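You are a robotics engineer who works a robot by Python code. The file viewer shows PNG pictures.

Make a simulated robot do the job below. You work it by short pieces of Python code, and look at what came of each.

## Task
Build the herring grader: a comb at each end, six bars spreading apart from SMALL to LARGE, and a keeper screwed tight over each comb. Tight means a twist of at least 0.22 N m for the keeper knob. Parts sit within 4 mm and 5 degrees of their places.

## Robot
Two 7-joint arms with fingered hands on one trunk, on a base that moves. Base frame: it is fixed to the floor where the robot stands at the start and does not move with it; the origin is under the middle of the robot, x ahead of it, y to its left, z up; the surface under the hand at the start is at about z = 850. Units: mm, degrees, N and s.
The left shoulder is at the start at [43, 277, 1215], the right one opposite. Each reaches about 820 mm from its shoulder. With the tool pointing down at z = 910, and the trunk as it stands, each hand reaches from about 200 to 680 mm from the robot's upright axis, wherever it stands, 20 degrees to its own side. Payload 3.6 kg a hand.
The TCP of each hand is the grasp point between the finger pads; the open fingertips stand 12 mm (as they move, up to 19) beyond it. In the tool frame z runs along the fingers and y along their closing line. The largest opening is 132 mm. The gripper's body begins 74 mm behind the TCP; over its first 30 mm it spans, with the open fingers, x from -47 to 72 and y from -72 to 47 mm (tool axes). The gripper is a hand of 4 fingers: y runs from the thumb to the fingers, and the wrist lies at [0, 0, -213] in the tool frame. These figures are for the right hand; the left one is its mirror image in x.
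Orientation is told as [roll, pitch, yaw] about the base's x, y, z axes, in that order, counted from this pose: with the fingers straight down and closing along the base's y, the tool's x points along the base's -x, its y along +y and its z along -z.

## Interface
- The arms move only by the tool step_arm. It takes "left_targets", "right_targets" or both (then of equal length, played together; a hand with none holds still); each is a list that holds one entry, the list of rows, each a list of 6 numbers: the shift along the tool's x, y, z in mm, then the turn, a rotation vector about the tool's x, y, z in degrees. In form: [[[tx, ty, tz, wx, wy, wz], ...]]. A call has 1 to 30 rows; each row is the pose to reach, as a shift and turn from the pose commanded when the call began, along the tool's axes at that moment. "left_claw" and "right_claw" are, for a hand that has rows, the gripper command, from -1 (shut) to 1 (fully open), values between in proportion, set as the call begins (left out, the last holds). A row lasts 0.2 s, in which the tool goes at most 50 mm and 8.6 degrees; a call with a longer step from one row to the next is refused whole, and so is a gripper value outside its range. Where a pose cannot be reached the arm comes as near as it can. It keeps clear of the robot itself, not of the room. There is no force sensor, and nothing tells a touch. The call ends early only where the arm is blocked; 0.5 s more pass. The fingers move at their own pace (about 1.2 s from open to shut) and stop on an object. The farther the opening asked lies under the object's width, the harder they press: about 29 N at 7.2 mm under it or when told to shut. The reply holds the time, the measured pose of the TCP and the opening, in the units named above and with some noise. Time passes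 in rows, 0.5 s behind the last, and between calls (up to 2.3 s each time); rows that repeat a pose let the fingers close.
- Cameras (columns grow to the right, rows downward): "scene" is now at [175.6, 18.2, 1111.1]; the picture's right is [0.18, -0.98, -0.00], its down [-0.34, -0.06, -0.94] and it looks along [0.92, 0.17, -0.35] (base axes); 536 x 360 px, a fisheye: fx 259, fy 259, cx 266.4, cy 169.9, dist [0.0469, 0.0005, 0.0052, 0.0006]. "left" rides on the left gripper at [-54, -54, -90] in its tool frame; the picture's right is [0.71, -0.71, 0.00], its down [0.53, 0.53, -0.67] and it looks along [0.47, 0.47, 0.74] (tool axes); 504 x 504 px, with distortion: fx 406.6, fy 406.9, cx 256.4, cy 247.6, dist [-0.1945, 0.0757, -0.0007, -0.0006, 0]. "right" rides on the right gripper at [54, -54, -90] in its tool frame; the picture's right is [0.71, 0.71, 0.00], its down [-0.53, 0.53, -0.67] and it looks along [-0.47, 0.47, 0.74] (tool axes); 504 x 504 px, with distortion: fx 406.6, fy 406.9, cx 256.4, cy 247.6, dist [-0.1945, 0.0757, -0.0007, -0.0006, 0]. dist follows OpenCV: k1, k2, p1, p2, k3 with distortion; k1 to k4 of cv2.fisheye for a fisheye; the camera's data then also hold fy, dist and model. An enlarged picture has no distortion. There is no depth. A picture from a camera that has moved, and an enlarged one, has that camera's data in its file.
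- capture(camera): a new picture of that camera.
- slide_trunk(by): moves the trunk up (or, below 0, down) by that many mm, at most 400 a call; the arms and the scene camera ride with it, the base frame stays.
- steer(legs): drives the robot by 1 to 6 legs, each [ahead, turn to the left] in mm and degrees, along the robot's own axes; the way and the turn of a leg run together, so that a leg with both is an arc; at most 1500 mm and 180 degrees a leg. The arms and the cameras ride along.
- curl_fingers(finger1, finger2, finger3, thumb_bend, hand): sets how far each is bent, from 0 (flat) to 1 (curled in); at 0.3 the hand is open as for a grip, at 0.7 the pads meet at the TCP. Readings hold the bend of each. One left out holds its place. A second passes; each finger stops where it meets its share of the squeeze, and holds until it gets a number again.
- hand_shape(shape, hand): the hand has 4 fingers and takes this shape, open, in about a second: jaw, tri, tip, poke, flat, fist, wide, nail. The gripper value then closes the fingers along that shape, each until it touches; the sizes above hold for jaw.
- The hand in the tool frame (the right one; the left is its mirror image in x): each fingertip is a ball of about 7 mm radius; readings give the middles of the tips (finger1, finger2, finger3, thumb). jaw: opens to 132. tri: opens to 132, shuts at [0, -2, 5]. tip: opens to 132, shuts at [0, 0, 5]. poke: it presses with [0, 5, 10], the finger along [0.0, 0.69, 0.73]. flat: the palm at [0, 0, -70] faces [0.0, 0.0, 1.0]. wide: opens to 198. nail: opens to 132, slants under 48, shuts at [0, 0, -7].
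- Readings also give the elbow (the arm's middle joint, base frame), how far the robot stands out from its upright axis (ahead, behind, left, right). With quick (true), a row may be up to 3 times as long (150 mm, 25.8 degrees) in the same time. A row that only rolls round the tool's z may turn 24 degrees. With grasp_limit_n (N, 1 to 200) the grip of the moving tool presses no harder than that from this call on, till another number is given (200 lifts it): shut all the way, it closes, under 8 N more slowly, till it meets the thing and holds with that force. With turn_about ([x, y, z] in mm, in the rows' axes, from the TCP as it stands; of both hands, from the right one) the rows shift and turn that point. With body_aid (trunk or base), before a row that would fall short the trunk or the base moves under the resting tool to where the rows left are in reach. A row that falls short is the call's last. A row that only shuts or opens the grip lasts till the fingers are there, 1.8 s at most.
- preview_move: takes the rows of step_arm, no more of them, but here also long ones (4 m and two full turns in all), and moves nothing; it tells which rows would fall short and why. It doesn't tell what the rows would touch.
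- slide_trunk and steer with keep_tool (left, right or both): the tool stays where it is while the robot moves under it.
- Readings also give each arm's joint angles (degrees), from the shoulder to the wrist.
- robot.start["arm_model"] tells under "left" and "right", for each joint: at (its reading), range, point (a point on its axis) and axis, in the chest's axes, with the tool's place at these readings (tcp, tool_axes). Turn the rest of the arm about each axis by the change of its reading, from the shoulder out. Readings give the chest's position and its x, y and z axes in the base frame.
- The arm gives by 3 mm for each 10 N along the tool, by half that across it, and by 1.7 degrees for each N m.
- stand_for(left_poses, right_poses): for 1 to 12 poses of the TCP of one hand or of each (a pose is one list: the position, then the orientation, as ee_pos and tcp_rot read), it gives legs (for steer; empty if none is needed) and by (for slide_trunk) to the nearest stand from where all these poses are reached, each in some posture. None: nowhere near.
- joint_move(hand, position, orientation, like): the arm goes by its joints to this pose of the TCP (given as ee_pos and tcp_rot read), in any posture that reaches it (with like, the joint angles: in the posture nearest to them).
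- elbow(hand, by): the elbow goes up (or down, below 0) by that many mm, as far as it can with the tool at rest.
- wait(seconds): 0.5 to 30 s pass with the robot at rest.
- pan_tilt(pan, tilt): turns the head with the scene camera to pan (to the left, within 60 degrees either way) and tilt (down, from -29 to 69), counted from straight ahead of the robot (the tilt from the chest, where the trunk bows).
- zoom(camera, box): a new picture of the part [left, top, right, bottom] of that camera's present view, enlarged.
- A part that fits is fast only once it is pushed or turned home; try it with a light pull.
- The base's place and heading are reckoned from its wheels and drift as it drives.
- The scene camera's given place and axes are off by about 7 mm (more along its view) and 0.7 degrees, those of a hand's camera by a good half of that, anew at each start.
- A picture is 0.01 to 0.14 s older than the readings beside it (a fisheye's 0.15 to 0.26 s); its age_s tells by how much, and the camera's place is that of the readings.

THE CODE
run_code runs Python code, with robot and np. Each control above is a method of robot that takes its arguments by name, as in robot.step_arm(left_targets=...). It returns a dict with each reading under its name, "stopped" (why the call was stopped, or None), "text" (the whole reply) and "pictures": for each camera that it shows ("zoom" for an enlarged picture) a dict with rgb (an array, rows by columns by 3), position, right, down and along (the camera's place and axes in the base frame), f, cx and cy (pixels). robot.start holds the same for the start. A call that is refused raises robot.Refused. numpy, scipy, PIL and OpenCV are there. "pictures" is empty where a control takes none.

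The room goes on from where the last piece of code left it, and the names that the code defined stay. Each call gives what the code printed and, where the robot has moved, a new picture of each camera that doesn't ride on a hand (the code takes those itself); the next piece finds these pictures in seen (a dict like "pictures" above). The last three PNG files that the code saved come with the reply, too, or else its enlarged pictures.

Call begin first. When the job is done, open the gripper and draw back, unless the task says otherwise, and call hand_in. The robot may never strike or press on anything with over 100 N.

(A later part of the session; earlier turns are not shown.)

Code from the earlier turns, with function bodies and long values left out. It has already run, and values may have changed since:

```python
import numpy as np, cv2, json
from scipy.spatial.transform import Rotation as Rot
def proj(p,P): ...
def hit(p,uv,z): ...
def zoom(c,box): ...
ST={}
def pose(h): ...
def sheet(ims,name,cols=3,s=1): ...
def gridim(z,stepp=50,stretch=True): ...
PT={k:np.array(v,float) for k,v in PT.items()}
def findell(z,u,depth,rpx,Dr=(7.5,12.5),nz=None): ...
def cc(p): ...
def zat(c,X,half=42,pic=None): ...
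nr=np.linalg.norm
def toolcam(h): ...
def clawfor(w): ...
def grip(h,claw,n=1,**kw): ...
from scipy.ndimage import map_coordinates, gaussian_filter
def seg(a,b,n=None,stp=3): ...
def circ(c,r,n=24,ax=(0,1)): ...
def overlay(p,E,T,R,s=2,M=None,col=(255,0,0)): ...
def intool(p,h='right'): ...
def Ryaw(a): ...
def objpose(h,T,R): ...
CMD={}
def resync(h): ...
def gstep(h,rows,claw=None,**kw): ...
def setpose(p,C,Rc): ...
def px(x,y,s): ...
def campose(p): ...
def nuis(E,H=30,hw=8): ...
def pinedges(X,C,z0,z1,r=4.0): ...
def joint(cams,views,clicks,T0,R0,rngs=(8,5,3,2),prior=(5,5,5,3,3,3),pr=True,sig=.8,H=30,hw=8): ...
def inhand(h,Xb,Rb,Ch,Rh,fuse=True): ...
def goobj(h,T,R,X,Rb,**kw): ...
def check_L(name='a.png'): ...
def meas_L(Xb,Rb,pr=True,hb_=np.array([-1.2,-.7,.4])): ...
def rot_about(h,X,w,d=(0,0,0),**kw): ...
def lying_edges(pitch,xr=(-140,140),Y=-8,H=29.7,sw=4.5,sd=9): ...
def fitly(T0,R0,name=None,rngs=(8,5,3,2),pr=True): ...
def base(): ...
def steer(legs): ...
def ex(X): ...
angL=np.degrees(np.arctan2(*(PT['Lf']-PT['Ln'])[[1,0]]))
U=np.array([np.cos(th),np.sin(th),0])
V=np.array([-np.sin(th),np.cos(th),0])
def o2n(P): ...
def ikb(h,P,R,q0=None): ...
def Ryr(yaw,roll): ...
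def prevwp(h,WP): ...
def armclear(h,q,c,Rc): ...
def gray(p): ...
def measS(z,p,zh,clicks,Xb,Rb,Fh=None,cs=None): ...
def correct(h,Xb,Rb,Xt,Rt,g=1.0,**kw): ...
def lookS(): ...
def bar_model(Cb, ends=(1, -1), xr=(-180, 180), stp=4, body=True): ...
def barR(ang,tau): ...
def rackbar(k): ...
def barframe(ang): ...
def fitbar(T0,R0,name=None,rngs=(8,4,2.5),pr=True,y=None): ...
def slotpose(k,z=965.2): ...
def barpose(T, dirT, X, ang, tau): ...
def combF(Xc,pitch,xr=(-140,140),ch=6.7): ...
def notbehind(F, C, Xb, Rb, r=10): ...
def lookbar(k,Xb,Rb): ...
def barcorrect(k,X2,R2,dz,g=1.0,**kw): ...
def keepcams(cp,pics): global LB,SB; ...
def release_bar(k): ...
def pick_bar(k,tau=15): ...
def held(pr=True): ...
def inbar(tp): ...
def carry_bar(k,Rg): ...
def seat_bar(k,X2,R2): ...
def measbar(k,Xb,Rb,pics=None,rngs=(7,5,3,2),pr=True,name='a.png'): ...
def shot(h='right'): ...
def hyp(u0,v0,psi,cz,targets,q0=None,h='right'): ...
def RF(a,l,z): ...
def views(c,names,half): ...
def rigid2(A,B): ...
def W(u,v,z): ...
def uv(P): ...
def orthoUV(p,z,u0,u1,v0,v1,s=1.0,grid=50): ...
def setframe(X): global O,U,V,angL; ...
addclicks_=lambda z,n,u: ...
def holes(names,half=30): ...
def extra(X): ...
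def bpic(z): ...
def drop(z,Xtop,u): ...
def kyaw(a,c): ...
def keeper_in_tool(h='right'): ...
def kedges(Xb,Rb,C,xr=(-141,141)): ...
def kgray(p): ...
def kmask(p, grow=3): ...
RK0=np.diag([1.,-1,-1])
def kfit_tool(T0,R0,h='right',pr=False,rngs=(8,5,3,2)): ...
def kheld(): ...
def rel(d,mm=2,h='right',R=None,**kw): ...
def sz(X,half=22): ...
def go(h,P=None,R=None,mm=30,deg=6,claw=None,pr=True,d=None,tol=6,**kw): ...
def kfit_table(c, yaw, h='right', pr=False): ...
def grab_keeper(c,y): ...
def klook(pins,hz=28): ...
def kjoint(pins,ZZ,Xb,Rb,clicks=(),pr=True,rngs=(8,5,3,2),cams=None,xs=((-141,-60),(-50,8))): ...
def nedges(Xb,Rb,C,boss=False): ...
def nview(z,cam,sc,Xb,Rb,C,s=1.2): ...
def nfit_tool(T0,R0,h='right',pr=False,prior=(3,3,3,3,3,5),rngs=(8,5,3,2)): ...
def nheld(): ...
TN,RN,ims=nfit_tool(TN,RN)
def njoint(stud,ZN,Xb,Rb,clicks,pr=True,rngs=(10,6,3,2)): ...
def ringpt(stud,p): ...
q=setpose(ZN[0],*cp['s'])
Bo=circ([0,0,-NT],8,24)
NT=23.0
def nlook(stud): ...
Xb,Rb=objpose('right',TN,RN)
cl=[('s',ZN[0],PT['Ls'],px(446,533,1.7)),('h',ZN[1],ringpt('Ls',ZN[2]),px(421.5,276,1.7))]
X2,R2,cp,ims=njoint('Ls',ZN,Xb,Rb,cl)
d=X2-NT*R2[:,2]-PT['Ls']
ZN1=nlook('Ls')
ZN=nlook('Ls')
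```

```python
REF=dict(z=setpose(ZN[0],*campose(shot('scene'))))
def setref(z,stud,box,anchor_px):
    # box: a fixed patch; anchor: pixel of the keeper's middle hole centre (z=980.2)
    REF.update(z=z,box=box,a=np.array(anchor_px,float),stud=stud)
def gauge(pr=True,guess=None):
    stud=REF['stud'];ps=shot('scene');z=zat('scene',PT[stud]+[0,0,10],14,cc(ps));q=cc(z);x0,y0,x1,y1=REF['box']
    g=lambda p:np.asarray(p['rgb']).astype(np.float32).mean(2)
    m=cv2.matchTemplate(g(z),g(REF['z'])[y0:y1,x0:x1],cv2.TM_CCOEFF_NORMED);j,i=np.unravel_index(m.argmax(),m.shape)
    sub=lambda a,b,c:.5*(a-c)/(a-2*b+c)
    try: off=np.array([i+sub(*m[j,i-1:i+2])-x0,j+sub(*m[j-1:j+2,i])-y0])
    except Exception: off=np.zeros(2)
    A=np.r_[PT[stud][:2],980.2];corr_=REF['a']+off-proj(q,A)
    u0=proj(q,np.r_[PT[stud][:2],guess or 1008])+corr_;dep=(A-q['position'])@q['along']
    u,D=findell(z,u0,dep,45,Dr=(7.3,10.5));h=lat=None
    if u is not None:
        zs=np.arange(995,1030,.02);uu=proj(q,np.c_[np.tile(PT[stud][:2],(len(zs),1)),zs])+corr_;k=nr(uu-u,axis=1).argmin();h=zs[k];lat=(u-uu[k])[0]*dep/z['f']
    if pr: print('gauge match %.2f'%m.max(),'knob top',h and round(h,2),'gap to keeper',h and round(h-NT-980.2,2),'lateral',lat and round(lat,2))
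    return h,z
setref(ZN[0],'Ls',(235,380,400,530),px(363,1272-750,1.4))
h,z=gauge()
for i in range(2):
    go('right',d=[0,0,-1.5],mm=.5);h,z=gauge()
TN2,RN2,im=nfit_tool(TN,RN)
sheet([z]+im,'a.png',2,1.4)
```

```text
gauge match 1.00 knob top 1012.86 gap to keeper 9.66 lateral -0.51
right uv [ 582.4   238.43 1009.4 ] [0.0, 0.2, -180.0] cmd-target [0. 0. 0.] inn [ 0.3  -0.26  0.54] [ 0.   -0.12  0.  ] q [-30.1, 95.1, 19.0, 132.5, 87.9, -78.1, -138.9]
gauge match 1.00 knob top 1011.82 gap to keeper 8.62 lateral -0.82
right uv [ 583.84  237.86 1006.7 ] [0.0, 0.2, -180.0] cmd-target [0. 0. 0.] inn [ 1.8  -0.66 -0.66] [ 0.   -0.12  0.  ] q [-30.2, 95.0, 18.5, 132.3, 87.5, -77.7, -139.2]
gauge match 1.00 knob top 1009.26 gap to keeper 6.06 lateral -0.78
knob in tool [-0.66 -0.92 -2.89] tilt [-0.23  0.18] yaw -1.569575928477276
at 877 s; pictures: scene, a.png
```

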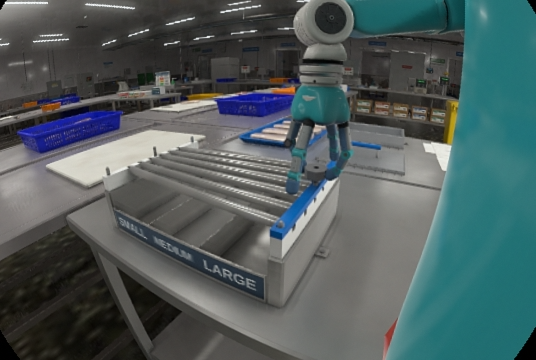

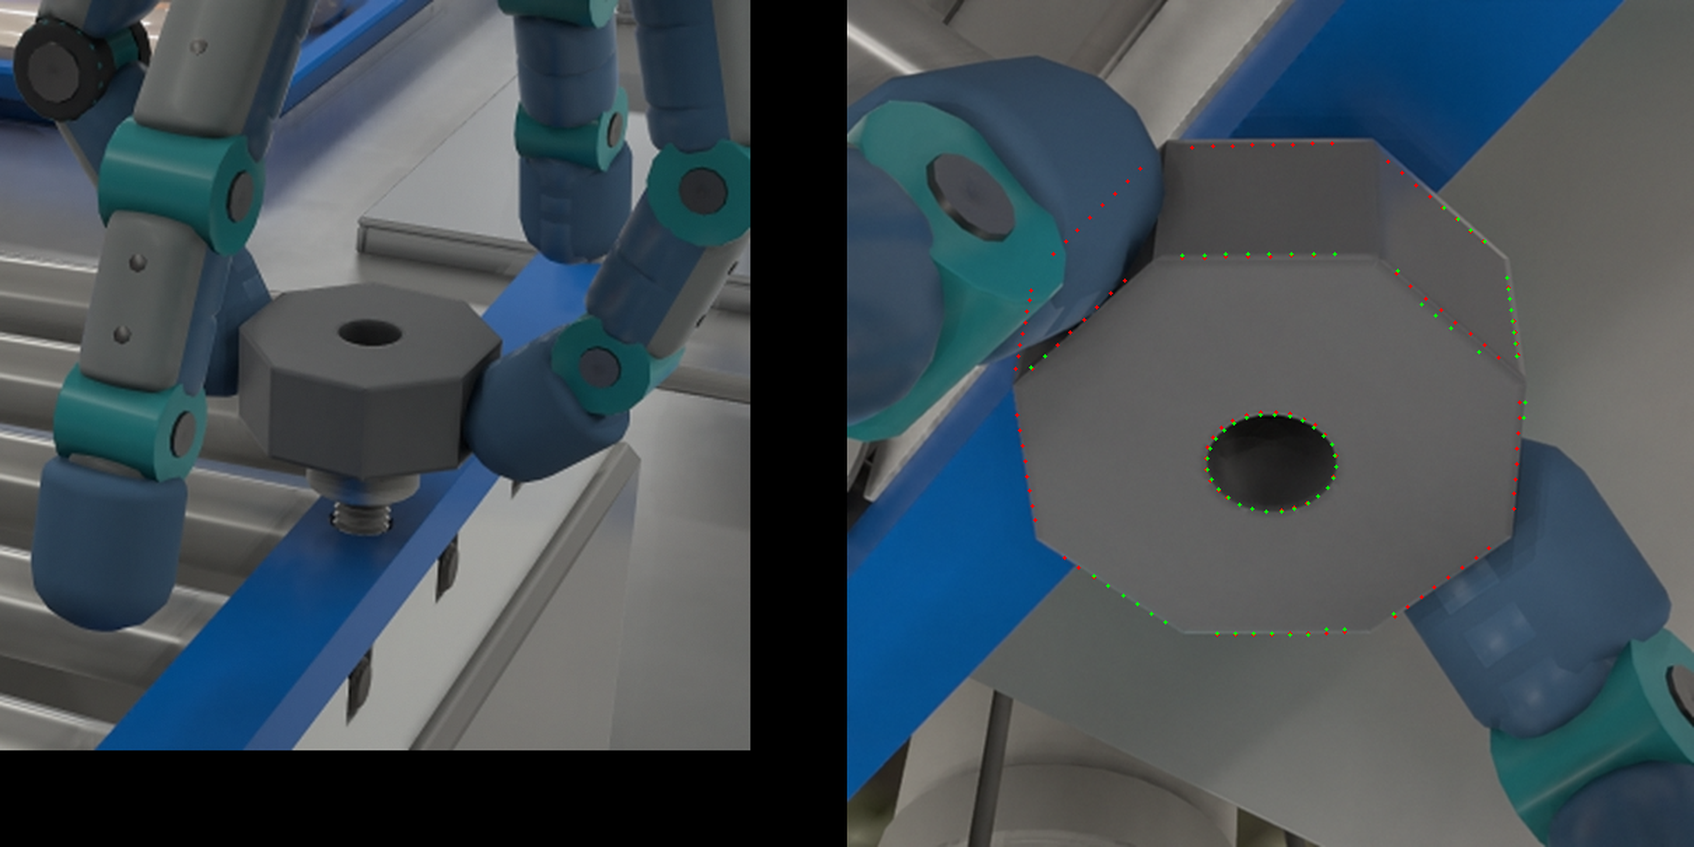

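```python
hs=[]
for i in range(4):
    go('right',d=[0,0,-1.2],mm=.6);h,z=gauge();hs.append(h);print(CMD['right']['P'][2]-h)
    if CMD['right']['P'][2]-h<-4.5: break
TN2,RN2,im=nfit_tool(TN,RN)
sheet([z]+im,'a.png',2,1.2)
```

```text
right uv [ 583.08  238.25 1005.3 ] [0.1, 0.2, -180.0] cmd-target [0. 0. 0.] inn [ 1.   -0.36 -0.86] [-0.1  -0.12 -0.  ] q [-30.0, 95.2, 18.1, 132.4, 87.4, -77.4, -139.0]
gauge match 0.99 knob top 1009.14 gap to keeper 5.94 lateral -0.24
-2.980514667231546
right uv [ 583.29  238.33 1005.1 ] [0.0, 0.1, -180.0] cmd-target [0. 0. 0.] inn [ 1.2  -0.26  0.14] [-0.   -0.02  0.  ] q [-30.2, 94.9, 18.2, 132.3, 87.3, -77.5, -139.2]
gauge match 0.99 knob top 1008.5 gap to keeper 5.3 lateral -0.09
-3.5405146672321735
right uv [ 583.    238.46 1004.8 ] [0.0, 0.3, -180.0] cmd-target [0. 0. 0.] inn [ 0.9  -0.16  1.04] [ 0.   -0.22  0.  ] q [-29.9, 95.3, 17.8, 132.3, 87.2, -77.2, -139.0]
gauge match 0.99 knob top 1008.64 gap to keeper 5.44 lateral -0.04
-4.880514667232092
knob in tool [ 0.4  -1.54 -4.25] tilt [-0.56  0.2 ] yaw -1.459891550020331
at 881 s; pictures: scene, a.png
```

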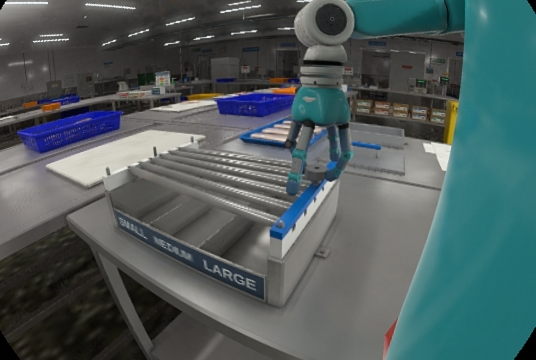

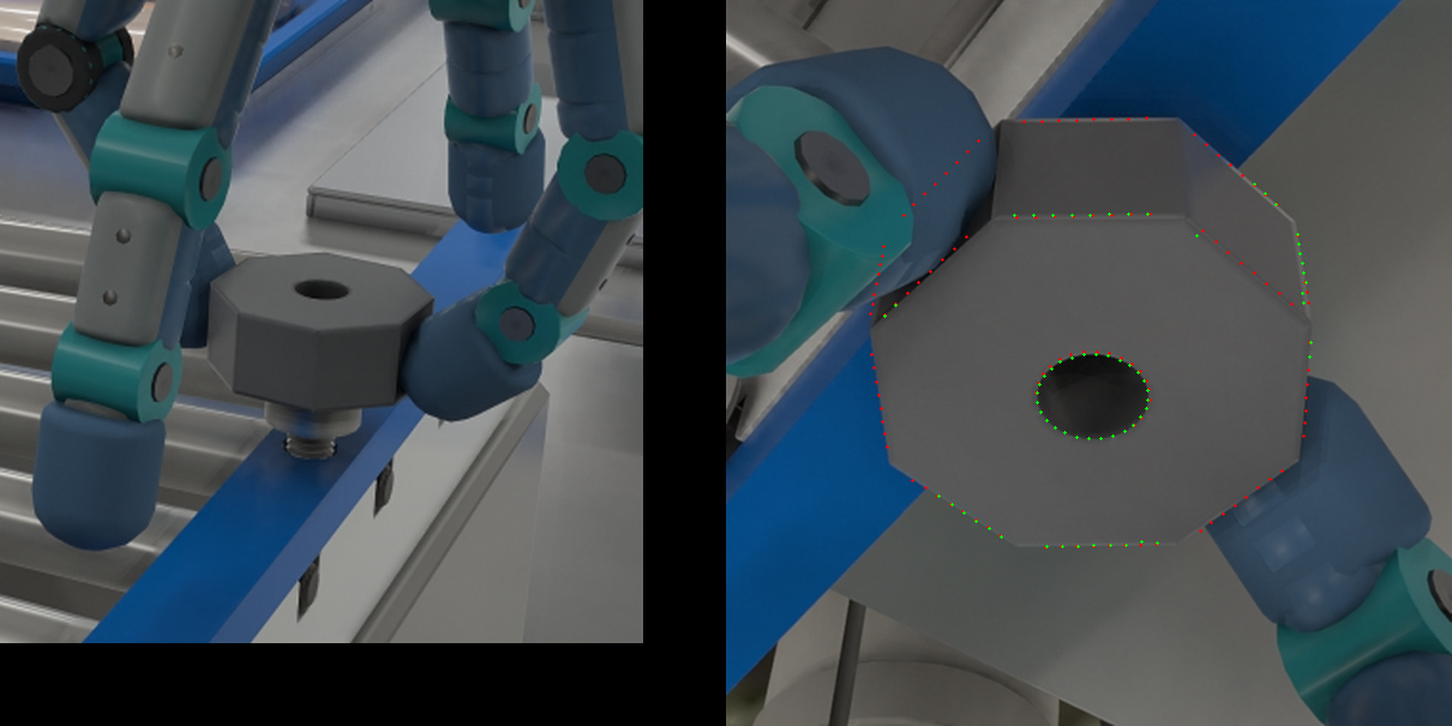

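```python
def twist(a,c=(0,-.7,0),pitch=1.25,stp=8,h='right',claw=None,**kw):
    c=np.array(c,float);n=int(np.ceil(abs(a)/stp));rows=[]
    for i in range(1,n+1):
        t=a*i/n;s=c-Rot.from_euler('z',t,degrees=True).apply(c)+[0,0,pitch*t/360];rows.append([*s,0,0,t])
    r=gstep(h,rows,claw,**kw);cm=CMD[h]
    print('twist',a,'uv',uv(pose(h)[0]),ST[h+'_tcp_rot'],'inn',cm.get('inn'),cm.get('ir'),'j7',ST[h+'_joint angles'][6],'w',ST[h+'_gripper_width'],r['stopped'])
    return r
def knobyaw(z0=-3.5,y0=0):
    return nfit_tool(np.array([0,-1.2,z0]),Rot.from_euler('z',y0,degrees=True).as_matrix()@RK0)
ims=[]
for k in range(3):
    twist(90);h,z=gauge();T_,R_,im=knobyaw();ims+=[z]
sheet(ims,'a.png',3,1.1)
```

```text
twist 90 uv [ 582.19  238.36 1004.1 ] [-0.2, 0.3, 90.2] inn [ 0.8  -1.06  0.65] [-0.3  -0.12  0.2 ] j7 -49.1 w 31.6 None
gauge match 0.99 knob top 1008.4 gap to keeper 5.2 lateral -0.06
knob in tool [-0.1  -1.58 -3.86] tilt [-0.15  0.55] yaw -1.0601749435564354
twist 90 uv [ 581.39  239.26 1003.6 ] [-0.2, -0.2, 0.2] inn [-0.8  -0.96  0.47] [-0.2  -0.12  0.2 ] j7 40.6 w 31.2 None
gauge match 0.98 knob top 1008.42 gap to keeper 5.22 lateral -0.17
knob in tool [ 0.1  -1.43 -3.45] tilt [0.11 0.55] yaw -1.4615674999556143
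twist 90 uv [ 582.85  239.69 1003.9 ] [0.1, 0.1, -89.8] inn [-0.1   0.34  1.08] [ 0.1  -0.02  0.2 ] j7 130.3 w 30.3 None
gauge match 0.97 knob top 1007.8 gap to keeper 4.6 lateral 0.2
knob in tool [-0.1  -1.22 -3.59] tilt [-0.24  0.34] yaw -1.8143047300525723
at 889 s; pictures: scene, a.png
```

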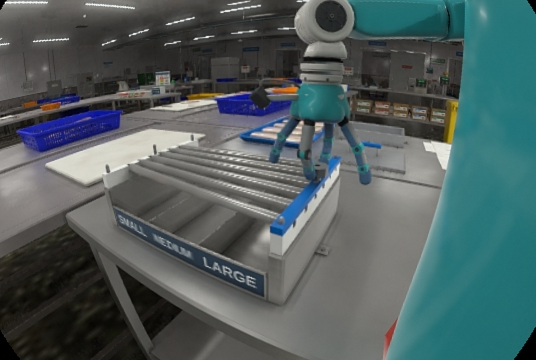

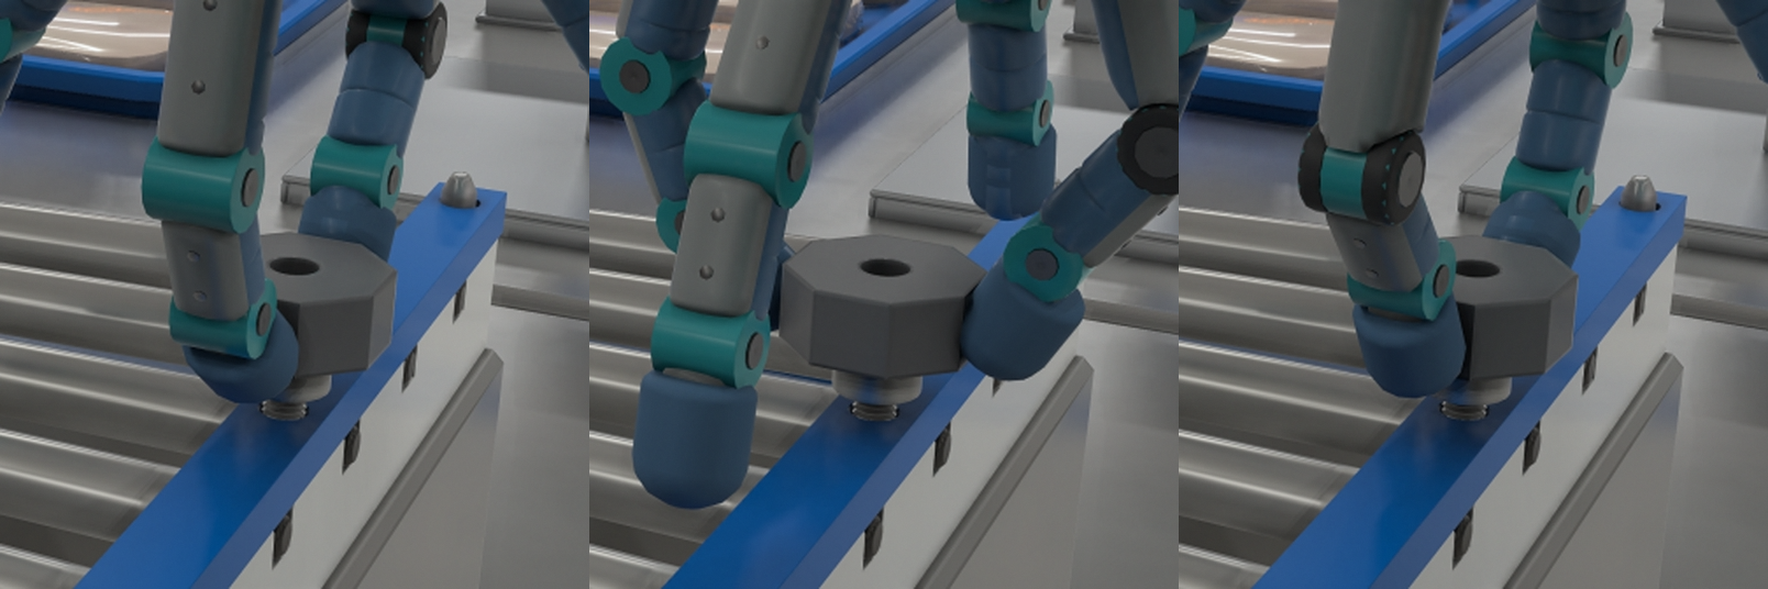

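```python
twist(28)
def rewind(a=315,zoff=-2.3,force=15,h_=None):
    grip('right',clawfor(52),n=2)
    hh,z=gauge()
    twist(-a/2,c=(0,0,0),pitch=0,stp=20);twist(-a/2,c=(0,0,0),pitch=0,stp=20)
    c=CMD['right'];hh=hh or h_
    go('right',np.r_[c['P'][:2],hh+zoff],mm=2,pr=False)
    T_,R_,im=nfit_tool(np.array([0,0,zoff]),RK0,prior=(3,3,2,1,1,10),rngs=(12,8,5,3,2))
    return T_,R_,im,z,hh
T_,R_,im,z,hh=rewind()
h2,z2=gauge()
sheet([z,z2]+im,'a.png',3,1.1)
```

```text
twist 28 uv [ 582.91  239.38 1003.5 ] [0.0, 0.0, -118.1] inn [0.08 0.37 0.77] [ 0.    0.08 -0.1 ] j7 158.7 w 30.8 None
grip [ 534.1  302.8 1002.6] [-0.1, 0.1, -118.0] w 51.9 [[96.4, 0.1, -9.6], [0.6, 33.1, 4.8], [-95.1, -0.5, -8.4], [0.7, -33.4, 4.6]]
gauge match 0.95 knob top 1007.0 gap to keeper 3.8 lateral -0.23
twist -157.5 uv [ 583.64  239.6  1003.1 ] [-0.1, -0.3, 39.7] inn [0.78 0.67 0.37] [ 0.11 -0.21  0.2 ] j7 1.1 w 52.0 None
twist -157.5 uv [ 583.65  239.7  1002.  ] [-0.1, 0.2, -162.8] inn [ 0.78  0.77 -0.73] [ 0.15 -0.08  0.2 ] j7 -156.4 w 52.0 None
knob in tool [-0.73  0.18 -3.04] tilt [-1.29  0.19] yaw -1.1680539895924757
gauge match 0.98 knob top None gap to keeper None lateral None
at 897 s; pictures: scene, a.png
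```

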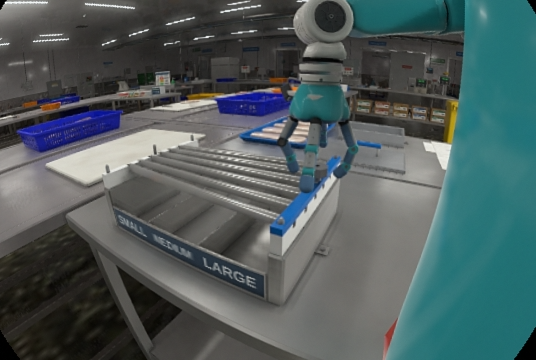

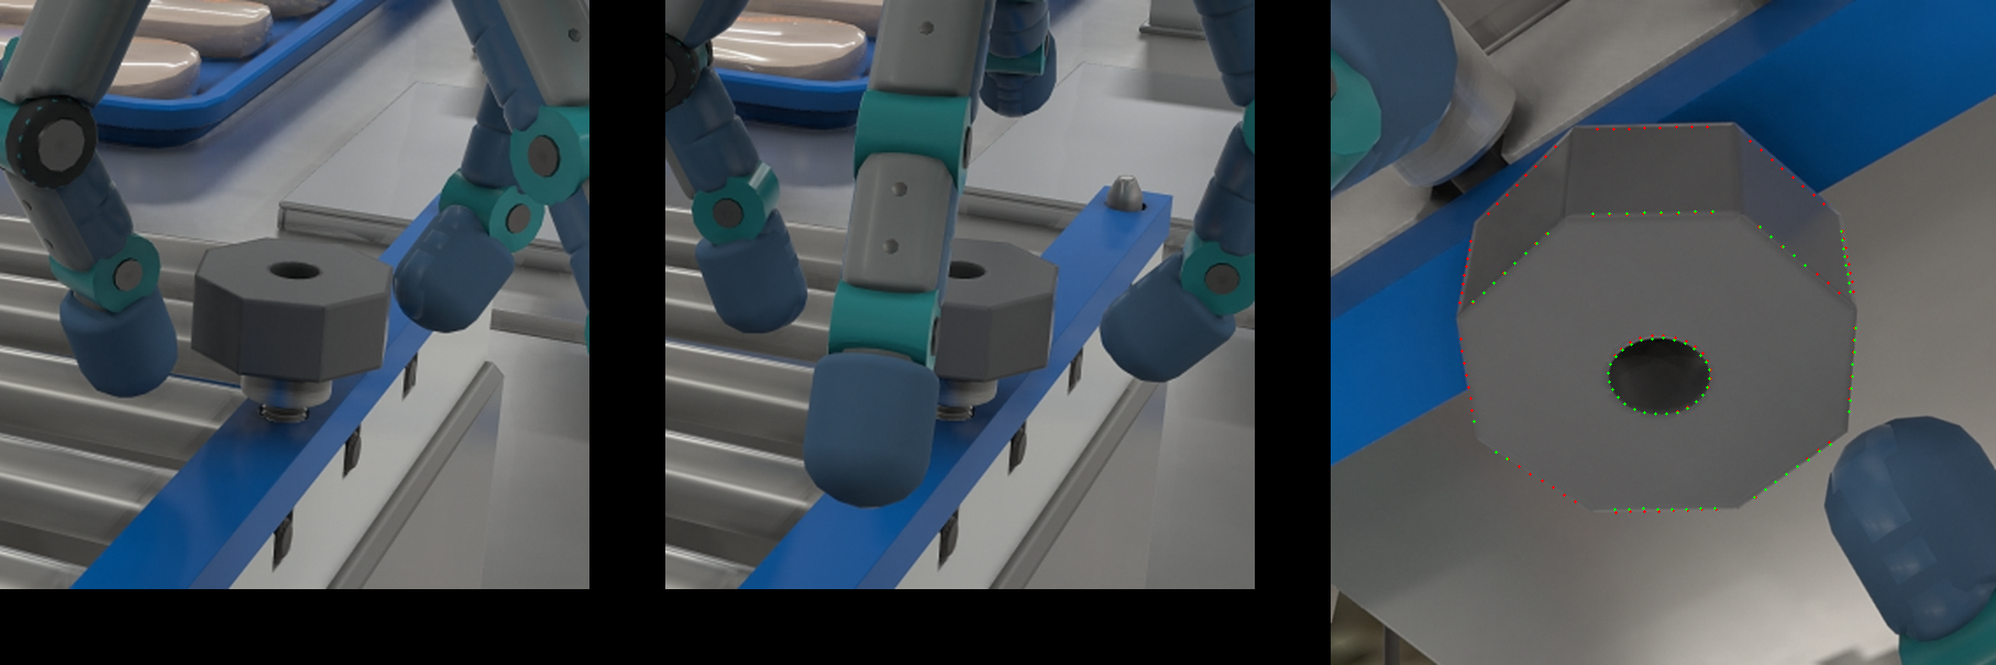

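```python
def octyaw(pr=False):
    # the knob's turn in the hand, modulo 45, by the strongest outline
    p=shot();q=intool(p);u=proj(q,np.array([0,-.7,0.]));z=zoom('right',[u[0]-95,u[1]-95,u[0]+95,u[1]+95]);z['cam']='right';zq=intool(z)
    g=gaussian_filter(np.asarray(z['rgb']).astype(float),(1.2,1.2,0));G=np.sqrt(sum(np.gradient(g[...,c],axis=a)**2 for c in range(3) for a in (0,1)));G=np.minimum(G,4)
    u_,D=findell(zq,proj(zq,np.array([0,-.7,-3.])),100,60,Dr=(7,11))
    best=[]
    for z0 in (-4.5,-3.5,-2.5,-1.5):
        T=hit(zq,u_,z0) if u_ is not None else np.array([0,-1,z0])
        for y in np.arange(-22,23,1.):
            R=Rot.from_euler('z',y,degrees=True).as_matrix()@RK0;E=nedges(T,R,zq['position'])[28:];uu=proj(zq,T+E[:,:3]@R.T)
            best.append((map_coordinates(G,[uu[:,1],uu[:,0]],order=1).mean(),y,z0,T))
    b=max(best,key=lambda b:b[0]);return nfit_tool(b[3],Rot.from_euler('z',b[1],degrees=True).as_matrix()@RK0,rngs=(4,3,2),prior=(2,2,2,1,1,3))
def stroke(parts=(100,110,105),force=15,stp=8):
    grip('right',-1,grasp_limit_n=force);ims=[]
    for a in parts:
        twist(a,stp=stp);h,z=gauge();T_,R_,im=octyaw();y=np.degrees(np.arctan2(R_[1,0],R_[0,0]));ims+=im
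        if abs(y)>6: print('SLIP');return False,h,ims+[z]
    return True,h,ims+[z]
ok,h,ims=stroke()
if ok:
    T_,R_,im,z,hh=rewind(h_=h)
    ok,h,ims=stroke()
sheet(ims[-3:],'a.png',3)
```

```text
grip [ 536.2  303.5 1003.6] [0.0, 0.2, -162.9] w 28.2 [[87.8, 0.5, -2.4], [-0.2, 21.1, 4.9], [-88.9, 0.8, -4.1], [-0.8, -19.4, 5.1]]
twist 100 uv [ 583.69  237.48 1003.  ] [-0.2, 0.4, 97.1] inn [ 1.98 -2.02 -1.35] [-0.37 -0.16  0.1 ] j7 -56.2 w 28.2 None
gauge match 0.98 knob top None gap to keeper None lateral None
knob in tool [ 0.18 -0.24 -4.3 ] tilt [-0.6   0.42] yaw -1.6340974423022334
twist 110 uv [ 581.55  239.84 1003.6 ] [-0.2, 0.0, -13.1] inn [-1.27 -0.68 -0.37] [-0.19  0.13 -0.1 ] j7 53.7 w 28.2 None
gauge match 0.97 knob top 1007.06 gap to keeper 3.86 lateral -0.12
knob in tool [-0.33 -0.46 -3.78] tilt [-0.24  0.14] yaw -1.8786242191000786
twist 105 uv [ 583.61  240.2  1003.6 ] [0.3, 0.0, -117.9] inn [ 0.27  0.93 -0.01] [-0.14 -0.18  0.1 ] j7 158.7 w 28.2 None
gauge match 0.97 knob top 1006.64 gap to keeper 3.44 lateral -0.16
knob in tool [-0.24 -0.54 -3.96] tilt [-0.34  0.08] yaw -1.7916186216290644
grip [ 535.7  303.4 1004.3] [0.4, 0.0, -117.7] w 51.6 [[94.4, 0.2, -6.7], [-0.3, 32.8, 4.6], [-95.8, -0.7, -8.9], [0.0, -32.9, 5.6]]
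gauge match 0.97 knob top 1006.7 gap to keeper 3.5 lateral -0.18
twist -157.5 uv [ 585.22  241.02 1005.2 ] [0.0, -0.2, 39.6] inn [1.77 1.93 1.59] [ 0.13 -0.07  0.1 ] j7 0.8 w 51.6 None
twist -157.5 uv [ 584.81  239.26 1003.5 ] [0.0, 0.3, -163.1] inn [ 1.57  0.13 -0.11] [ 0.09 -0.2  -0.1 ] j7 -156.1 w 51.6 None
knob in tool [-1.03 -0.35 -2.75] tilt [-1.05  0.16] yaw -2.0661121397579945
grip [ 535.6  303.8 1002.9] [-0.1, 0.3, -163.2] w 28.1 [[88.0, 0.1, -3.0], [0.0, 20.9, 4.7], [-89.1, -0.3, -4.5], [-0.6, -19.8, 5.0]]
twist 100 uv [ 583.13  238.65 1002.8 ] [-0.6, 0.4, 97.0] inn [ 0.87 -1.26 -1.25] [-0.32 -0.56  0.  ] j7 -55.8 w 28.3 None
gauge match 0.98 knob top None gap to keeper None lateral None
knob in tool [ 0.33 -0.5  -3.82] tilt [-0.29  1.03] yaw -2.7508480374336046
twist 110 uv [ 582.9   239.28 1001.8 ] [-0.4, -0.2, -13.1] inn [-0.29 -1.42 -1.87] [-0.43 -0.02 -0.1 ] j7 54.0 w 27.8 None
gauge match 0.98 knob top 1006.12 gap to keeper 2.92 lateral -0.1
knob in tool [-0.29 -0.41 -3.  ] tilt [-0.04  0.4 ] yaw -2.3543614439657676
twist 105 uv [ 583.07  239.87 1002.6 ] [0.0, 0.3, -118.0] inn [-0.65  0.19 -0.71] [ 0.26 -0.06  0.  ] j7 158.7 w 27.7 None
gauge match 0.98 knob top 1005.4 gap to keeper 2.2 lateral 0.03
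knob in tool [-0.25 -0.47 -3.18] tilt [-0.58  0.42] yaw -2.5886868106786967
at 925 s; pictures: scene, a.png
```

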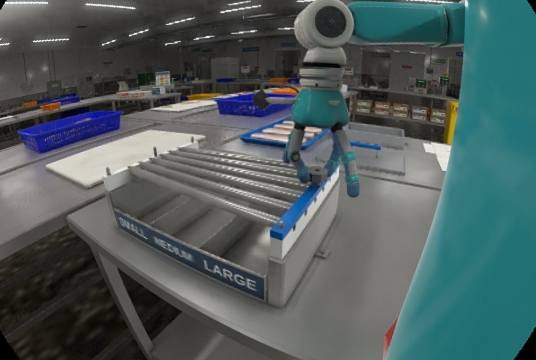

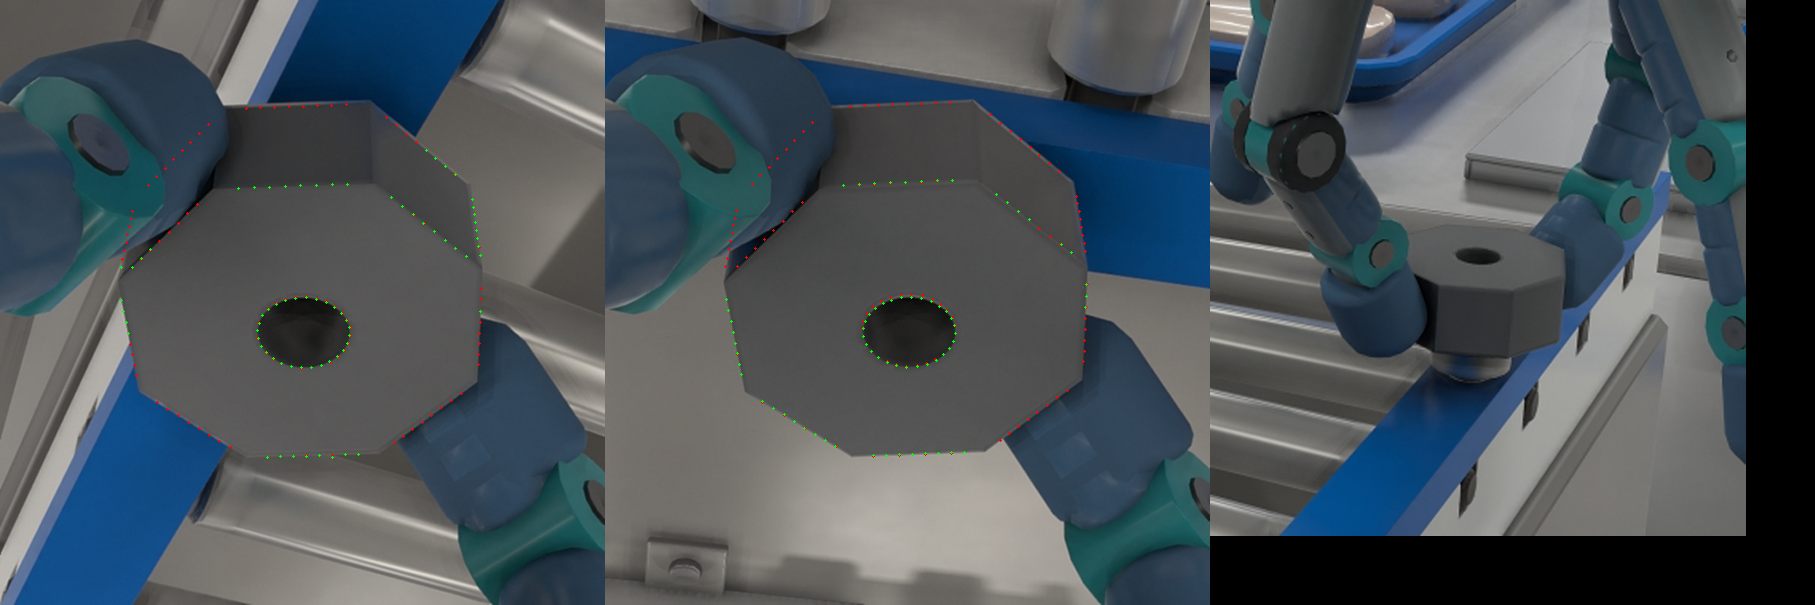

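```python
T_,R_,im,z,hh=rewind(h_=h)
ok,h,ims=stroke((100,70,70,75))
if ok:
    T_,R_,im,z,hh=rewind(h_=h)
    ok,h,ims=stroke((35,)*9,stp=6)
sheet(ims[-3:],'a.png',3)
```

```text
grip [ 534.3  303.9 1004.1] [0.2, 0.4, -117.8] w 52.5 [[95.9, -0.2, -9.2], [0.2, 31.8, 5.0], [-95.5, 0.6, -8.6], [0.7, -33.0, 4.3]]
gauge match 0.98 knob top 1005.2 gap to keeper 2.0 lateral -0.13
twist -157.5 uv [ 584.53  239.49 1002.7 ] [-0.2, -0.2, 39.8] inn [ 0.85 -0.01 -0.61] [-0.03 -0.2   0.3 ] j7 1.2 w 52.6 None
twist -157.5 uv [ 585.06  240.54 1003.1 ] [0.4, 0.5, -162.9] inn [ 1.25  1.09 -0.21] [-0.24 -0.51  0.1 ] j7 -156.0 w 52.6 None
knob in tool [-1.49  0.16 -1.78] tilt [-1.54  0.01] yaw -2.6363179614280745
grip [ 536.7  304.7 1002.6] [0.4, 0.5, -163.0] w 29.5 [[79.8, 0.5, 2.6], [0.0, 20.8, 4.8], [-76.1, 0.9, 4.2], [0.3, -20.0, 4.4]]
twist 100 uv [ 581.71  236.9  1001.6 ] [-0.2, 0.5, 97.7] inn [-0.75 -3.5  -0.95] [-0.47 -0.18  0.7 ] j7 -56.5 w 29.2 None
gauge match 0.98 knob top None gap to keeper None lateral None
knob in tool [-0.25 -0.77 -3.07] tilt [-0.65  0.65] yaw -2.9668516113701475
twist 70 uv [ 580.98  239.2  1002.2 ] [-0.4, 0.1, 27.3] inn [-2.12 -2.01 -0.11] [-0.4  -0.01  0.3 ] j7 13.6 w 28.9 None
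gauge match 0.49 knob top None gap to keeper None lateral None
knob in tool [-0.39 -1.3  -2.28] tilt [-0.71 -0.  ] yaw -2.906215731841257
twist 70 uv [ 581.37  241.68 1002.3 ] [-0.3, -0.3, -42.5] inn [-2.82  0.61  0.23] [-0.42  0.07  0.5 ] j7 83.3 w 28.5 None
gauge match 0.98 knob top 1004.76 gap to keeper 1.56 lateral -0.23
knob in tool [-1.01 -1.94 -2.17] tilt [-0.47 -0.66] yaw -2.303560969940493
twist 75 uv [ 585.01  240.14 1001.4 ] [0.5, 0.2, -118.0] inn [ 0.84  0.35 -0.41] [-0.06 -0.45 -0.  ] j7 159.0 w 28.5 None
gauge match 0.92 knob top 1001.94 gap to keeper -1.26 lateral -0.06
knob in tool [-1.02 -1.33 -2.45] tilt [-0.46 -0.14] yaw -2.95450531175208
grip [ 534.5  303.7 1003. ] [0.5, 0.2, -117.9] w 53.0 [[90.8, -0.1, -5.1], [0.2, 32.0, 4.5], [-96.3, 0.2, -9.4], [0.4, -33.6, 5.1]]
gauge match 0.98 knob top 1004.46 gap to keeper 1.26 lateral -0.2
twist -157.5 uv [ 585.49  241.59 1002.  ] [-0.2, -0.2, 39.7] inn [1.14 1.85 0.19] [-0.03 -0.2   0.2 ] j7 1.2 w 53.0 None
twist -157.5 uv [ 585.95  241.24 1002.2 ] [-0.1, 0.4, -162.6] inn [1.64 1.55 0.39] [ 0.21 -0.27  0.4 ] j7 -156.6 w 53.0 None
knob in tool [-1.74  1.23 -1.85] tilt [-1.02  0.23] yaw -2.4460445783825264
grip [ 537.2  305.2 1001.6] [0.0, 0.3, -162.6] w 30.0 [[88.0, 0.1, -2.6], [-0.5, 21.0, 4.8], [-89.8, -0.2, -4.3], [0.1, -18.9, 4.1]]
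twist 35 uv [ 584.8   239.16 1002.  ] [0.1, 0.5, 162.2] inn [ 1.16 -0.66 -0.04] [-0.25 -0.36  0.2 ] j7 -121.7 w 29.8 None
gauge match 0.97 knob top 1004.54 gap to keeper 1.34 lateral -0.06
knob in tool [-1.37  0.61 -2.37] tilt [ 0.21 -0.47] yaw -3.4804684972101074
twist 35 uv [ 586.36  237.87 1001.9 ] [-0.3, 0.2, 127.4] inn [ 3.2  -2.   -0.02] [ 0.02 -0.28  0.4 ] j7 -86.9 w 29.8 None
gauge match 0.96 knob top 1004.62 gap to keeper 1.42 lateral -0.03
knob in tool [-1.46  1.12 -2.  ] tilt [-0.68  1.11] yaw -4.565460271508621
twist 35 uv [ 582.94  237.06 1001.7 ] [-0.5, 0.2, 92.4] inn [ 0.04 -3.6  -0.09] [-0.18 -0.42  0.4 ] j7 -51.2 w 29.8 None
gauge match 0.96 knob top 1004.16 gap to keeper 0.96 lateral -0.1
knob in tool [-0.28 -0.29 -3.03] tilt [0.74 0.96] yaw -2.947155725847657
twist 35 uv [ 581.68  237.51 1002.1 ] [-0.3, 0.4, 57.4] inn [-1.37 -3.7   0.43] [-0.5   0.05  0.4 ] j7 -16.6 w 29.6 None
gauge match 0.97 knob top 1004.16 gap to keeper 0.96 lateral -0.11
knob in tool [-0.4  -0.81 -2.06] tilt [-0.72 -0.2 ] yaw -2.7097303907259906
twist 35 uv [ 581.86  239.91 1000.8 ] [-0.2, 0.1, 22.3] inn [-1.8  -1.57 -0.75] [-0.22  0.1   0.3 ] j7 18.7 w 30.1 None
gauge match 0.61 knob top None gap to keeper None lateral None
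knob in tool [-0.44 -1.35 -2.21] tilt [-0.48  0.31] yaw -3.2640537640601806
twist 35 uv [ 582.06  240.69 1002.1 ] [-0.2, -0.3, -12.7] inn [-2.12 -0.81  0.67] [-0.26 -0.16  0.3 ] j7 53.5 w 29.5 None
gauge match 0.95 knob top 1004.24 gap to keeper 1.04 lateral -0.08
knob in tool [-0.39 -1.39 -1.95] tilt [-0.09  0.23] yaw -2.9368774053187443
twist 35 uv [ 582.6   239.32 1002.1 ] [-0.2, -0.1, -47.9] inn [-1.78 -1.89  0.79] [-0.21  0.17  0.1 ] j7 88.5 w 29.1 None
gauge match 0.95 knob top None gap to keeper None lateral None
knob in tool [-0.83 -1.39 -1.55] tilt [-0.62 -0.85] yaw -3.5411208133049636
twist 35 uv [ 584.49  240.81 1000.9 ] [-0.1, 0.1, -82.5] inn [-0.25  0.19 -0.29] [0.09 0.2  0.5 ] j7 123.0 w 29.0 None
gauge match 0.96 knob top None gap to keeper None lateral None
knob in tool [-0.74 -1.44 -2.48] tilt [-0.33 -0.06] yaw -5.735692591037989
twist 35 uv [ 583.33  239.53 1002.  ] [0.0, -0.1, -117.4] inn [-1.18 -0.79  0.93] [-0.09  0.13  0.6 ] j7 157.7 w 29.1 None
gauge match 0.97 knob top 1003.9 gap to keeper 0.7 lateral -0.1
knob in tool [-1.08 -0.89 -1.78] tilt [-0.5   0.16] yaw -8.508548619227076
SLIP
at 966 s; pictures: scene, a.png
```

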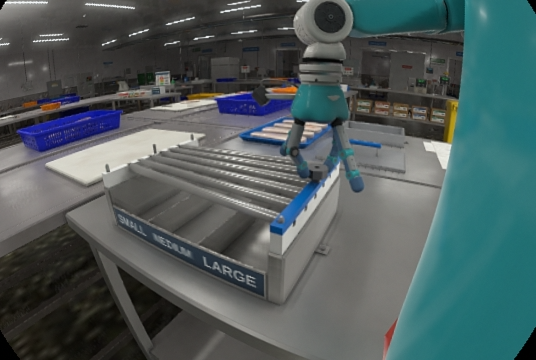

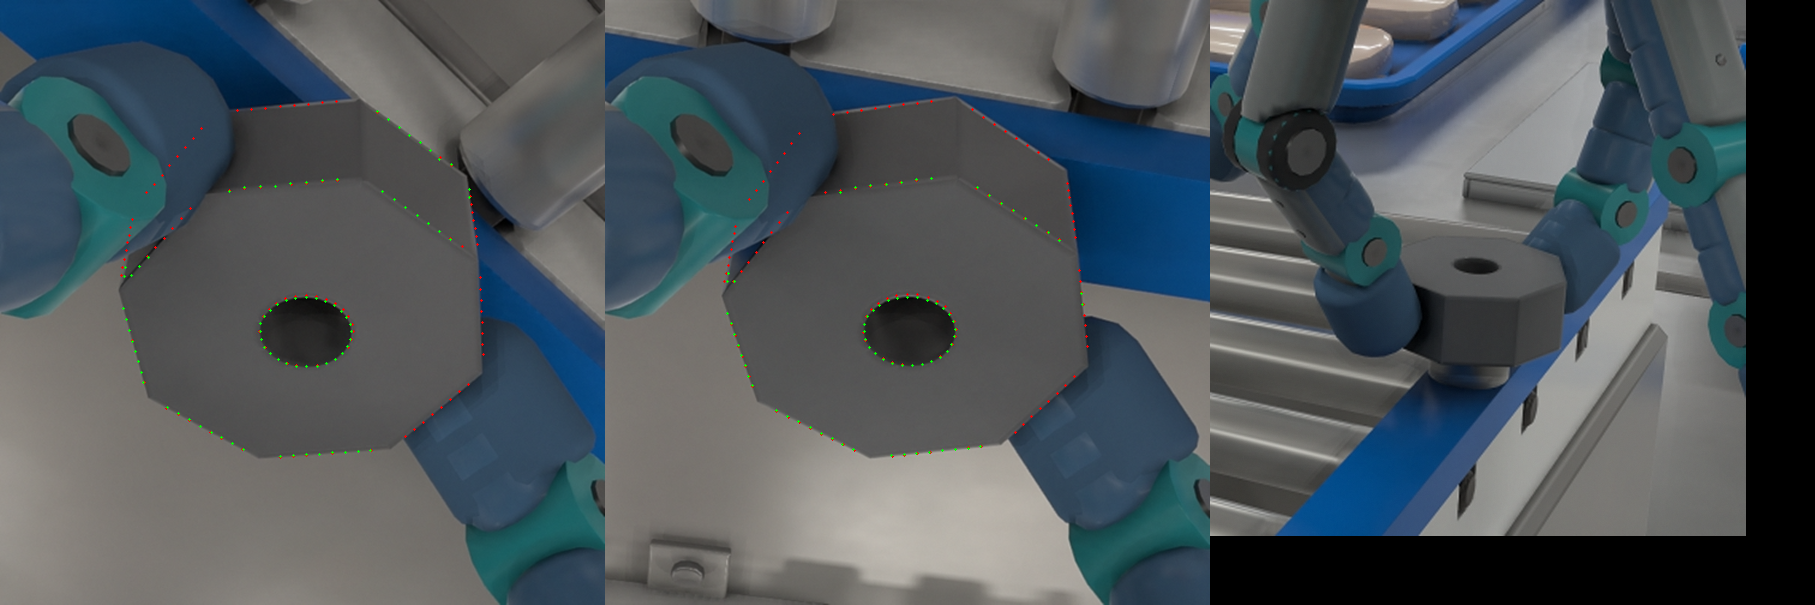

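```python
def handyaw(stud,p=None,pr=False):
    p=p or shot();P,R=p['P'],p['R'];T0=R.T@(np.r_[PT[stud][:2],980.2]-P);R0=R.T@Ryaw(angL);C,Rc=toolcam('right')
    E=np.vstack([seg([-139,y,0],[139,y,0],stp=1.5) for y in (-8,8)]);E=E[np.abs(E[:,0])>12]
    im=np.asarray(p['rgb']).astype(int);m=kmask(p,4)
    blue=cv2.dilate(((im[...,2]-im[...,0]>60)&(im[...,0]<.33*im[...,2])).astype(np.uint8),np.ones((11,11),np.uint8))>0
    v=dict(p=intool(p),cam='h',sc=1,E=E,gray=kgray(p),mask=m|~blue,s=1.2)
    T,R2,cp,ims=joint({'h':(C,Rc,.001,.0001)},[v],[],T0,R0,rngs=(8,4,2,2),prior=(.3,3,.3,.03,.03,2),pr=pr,H=10)
    y=np.degrees(np.arctan2(R2[1,0],R2[0,0]));return y,ims
def bgrot(p0,p1):
    # turn of the hand about its axis between two pictures, from the whole background
    g0,g1=[cv2.cvtColor(np.ascontiguousarray(p['rgb']),cv2.COLOR_RGB2GRAY) for p in (p0,p1)]
    return g0,g1
pa=shot();ya,ia=handyaw('Ls',pa,True);ra=ST['right_tcp_rot'],ST['right_joint angles'][6]
grip('right',clawfor(52),n=2)
pb=shot();yb,ib=handyaw('Ls',pb,True)
print(ya,yb,yb-ya,ra,ST['right_tcp_rot'],ST['right_joint angles'][6])
T_,R_,im=octyaw();h,z=gauge()
sheet(ia+ib+[z],'a.png',3)
```

```text
['hE n108 0.01'] clk []
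 obj dx [ 0.    0.69 -0.02  0.    0.   -0.29] sd [0.3  0.2  0.3  0.03 0.03 0.04]
 cam h [-0.  0. -0. -0. -0. -0.]
 nuis [-0.08  0.    0.    0.    0.  ]
grip [ 537.2  304.1 1001.5] [0.0, -0.1, -117.9] w 50.4 [[95.3, 0.2, -9.1], [0.0, 32.3, 5.6], [-95.2, -0.3, -9.7], [-0.4, -32.8, 5.4]]
['hE n99 0.09'] clk []
 obj dx [ 0.    1.5  -0.03  0.    0.   -0.09] sd [0.3  0.21 0.3  0.03 0.03 0.06]
 cam h [-0.  0. -0. -0. -0.  0.]
 nuis [-0.13  0.    0.    0.    0.  ]
56.17911937252068 55.48181264985036 -0.6973067226703193 ([0.0, -0.1, -117.4], 157.7) [0.0, -0.1, -117.9] 158.2
knob in tool [-1.98 -1.87 -1.52] tilt [-0.41  0.15] yaw -9.70561400129839
gauge match 0.97 knob top 1003.88 gap to keeper 0.68 lateral -0.17
at 968 s; pictures: scene, a.png
```

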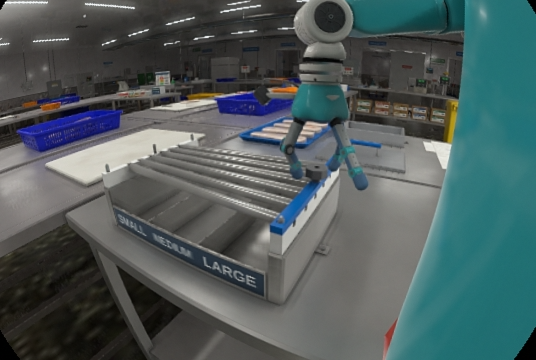

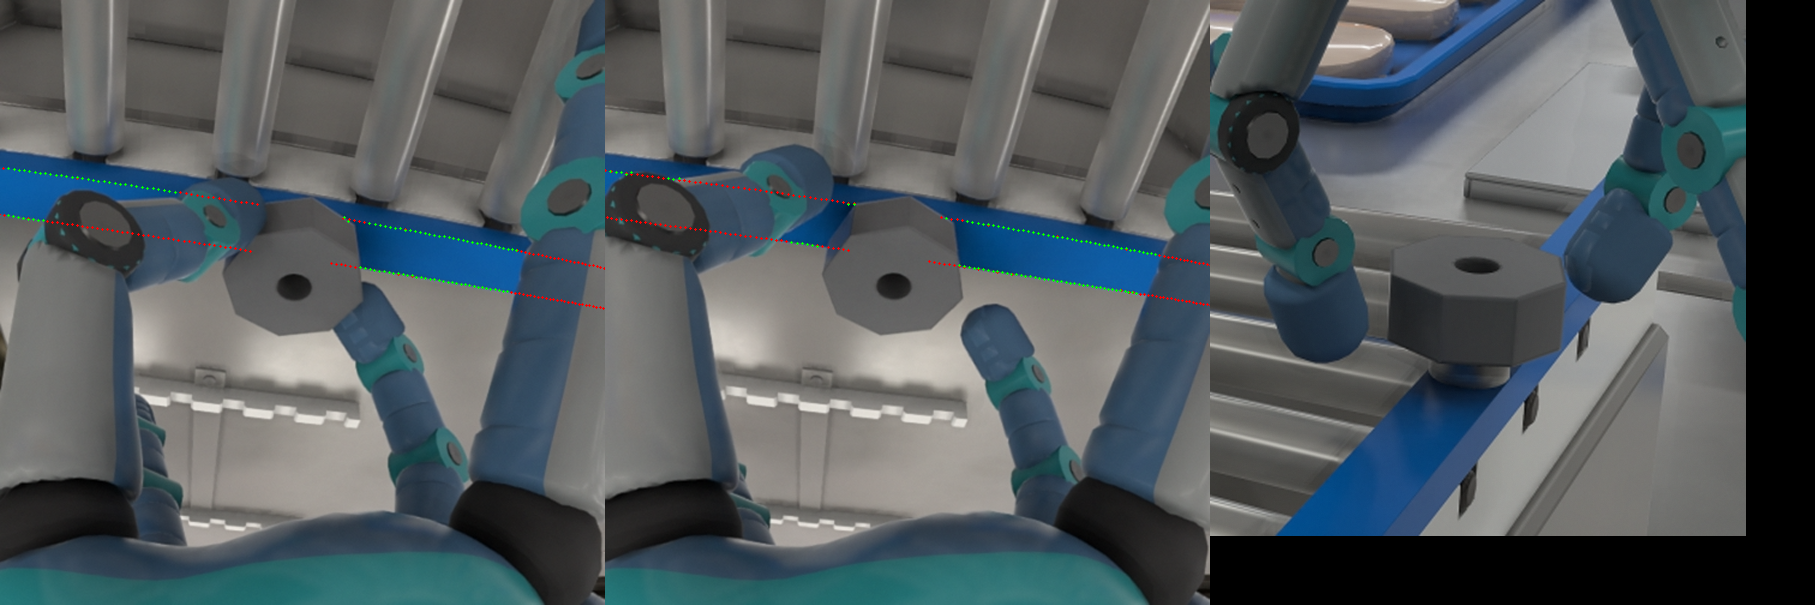

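```python
def recentre(T_,zt=-2.6):
    c=CMD['right'];go('right',d=c['R']@np.array([T_[0]+.3,T_[1]+1.0,(T_[2]-zt)*.7]),mm=1.5,pr=False)
recentre(T_)
twist(-95,c=(0,-.7,0),pitch=0);twist(-94.7,c=(0,-.7,0),pitch=0)
T_,R_,im=octyaw()
def yaws(stud):
    y,ims=handyaw(stud);T_,R_,im=octyaw();k=np.degrees(np.arctan2(R_[1,0],R_[0,0]))
    print('   hand turn %.2f  knob abs %.1f  reading %.1f j7 %.1f'%(-y,(k-y)%45,ST['right_tcp_rot'][2],ST['right_joint angles'][6]));return -y,k-y,T_,ims+im
y0=yaws('Ls')
grip('right',-1,grasp_limit_n=17);y1=yaws('Ls')
grip('right',clawfor(52),n=2);y2=yaws('Ls')
sheet(y1[3],'a.png',2)
```

```text
twist -95 uv [ 583.27  240.75 1000.2 ] [0.3, 0.1, -23.0] inn [ 0.53  0.51 -0.11] [ 0.32  0.06 -0.  ] j7 63.9 w 50.4 None
twist -94.7 uv [ 582.52  241.24 1002.7 ] [-0.1, -0.1, 71.9] inn [0.66 1.33 2.39] [ 0.06 -0.04  0.2 ] j7 -30.8 w 50.4 None
knob in tool [ 2.68 -2.   -2.13] tilt [-0.35  0.72] yaw 0.46452724929420086
knob in tool [ 2.66 -1.95 -2.09] tilt [-0.4   0.68] yaw 0.6048486688138089
   hand turn 114.63  knob abs 25.2  reading 71.9 j7 -30.8
grip [534.3 304.6 999.4] [-0.1, -0.1, 71.6] w 29.6 [[85.1, 0.2, -1.0], [0.0, 19.0, 5.0], [-87.7, -0.1, -1.2], [0.0, -21.6, 4.3]]
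knob in tool [ 2.28 -1.79 -2.89] tilt [-0.23 -0.04] yaw 0.1293146978899026
   hand turn 114.77  knob abs 24.9  reading 71.6 j7 -30.5
grip [533.  304.3 999.9] [0.0, -0.1, 71.6] w 51.9 [[95.2, -0.2, -9.1], [0.5, 32.4, 5.4], [-94.7, 0.3, -7.8], [-0.2, -32.2, 4.5]]
knob in tool [ 2.25 -2.48 -2.64] tilt [-0.3   0.54] yaw 0.341983927921791
   hand turn 114.73  knob abs 25.1  reading 71.6 j7 -30.5
at 978 s; pictures: scene, a.png
```

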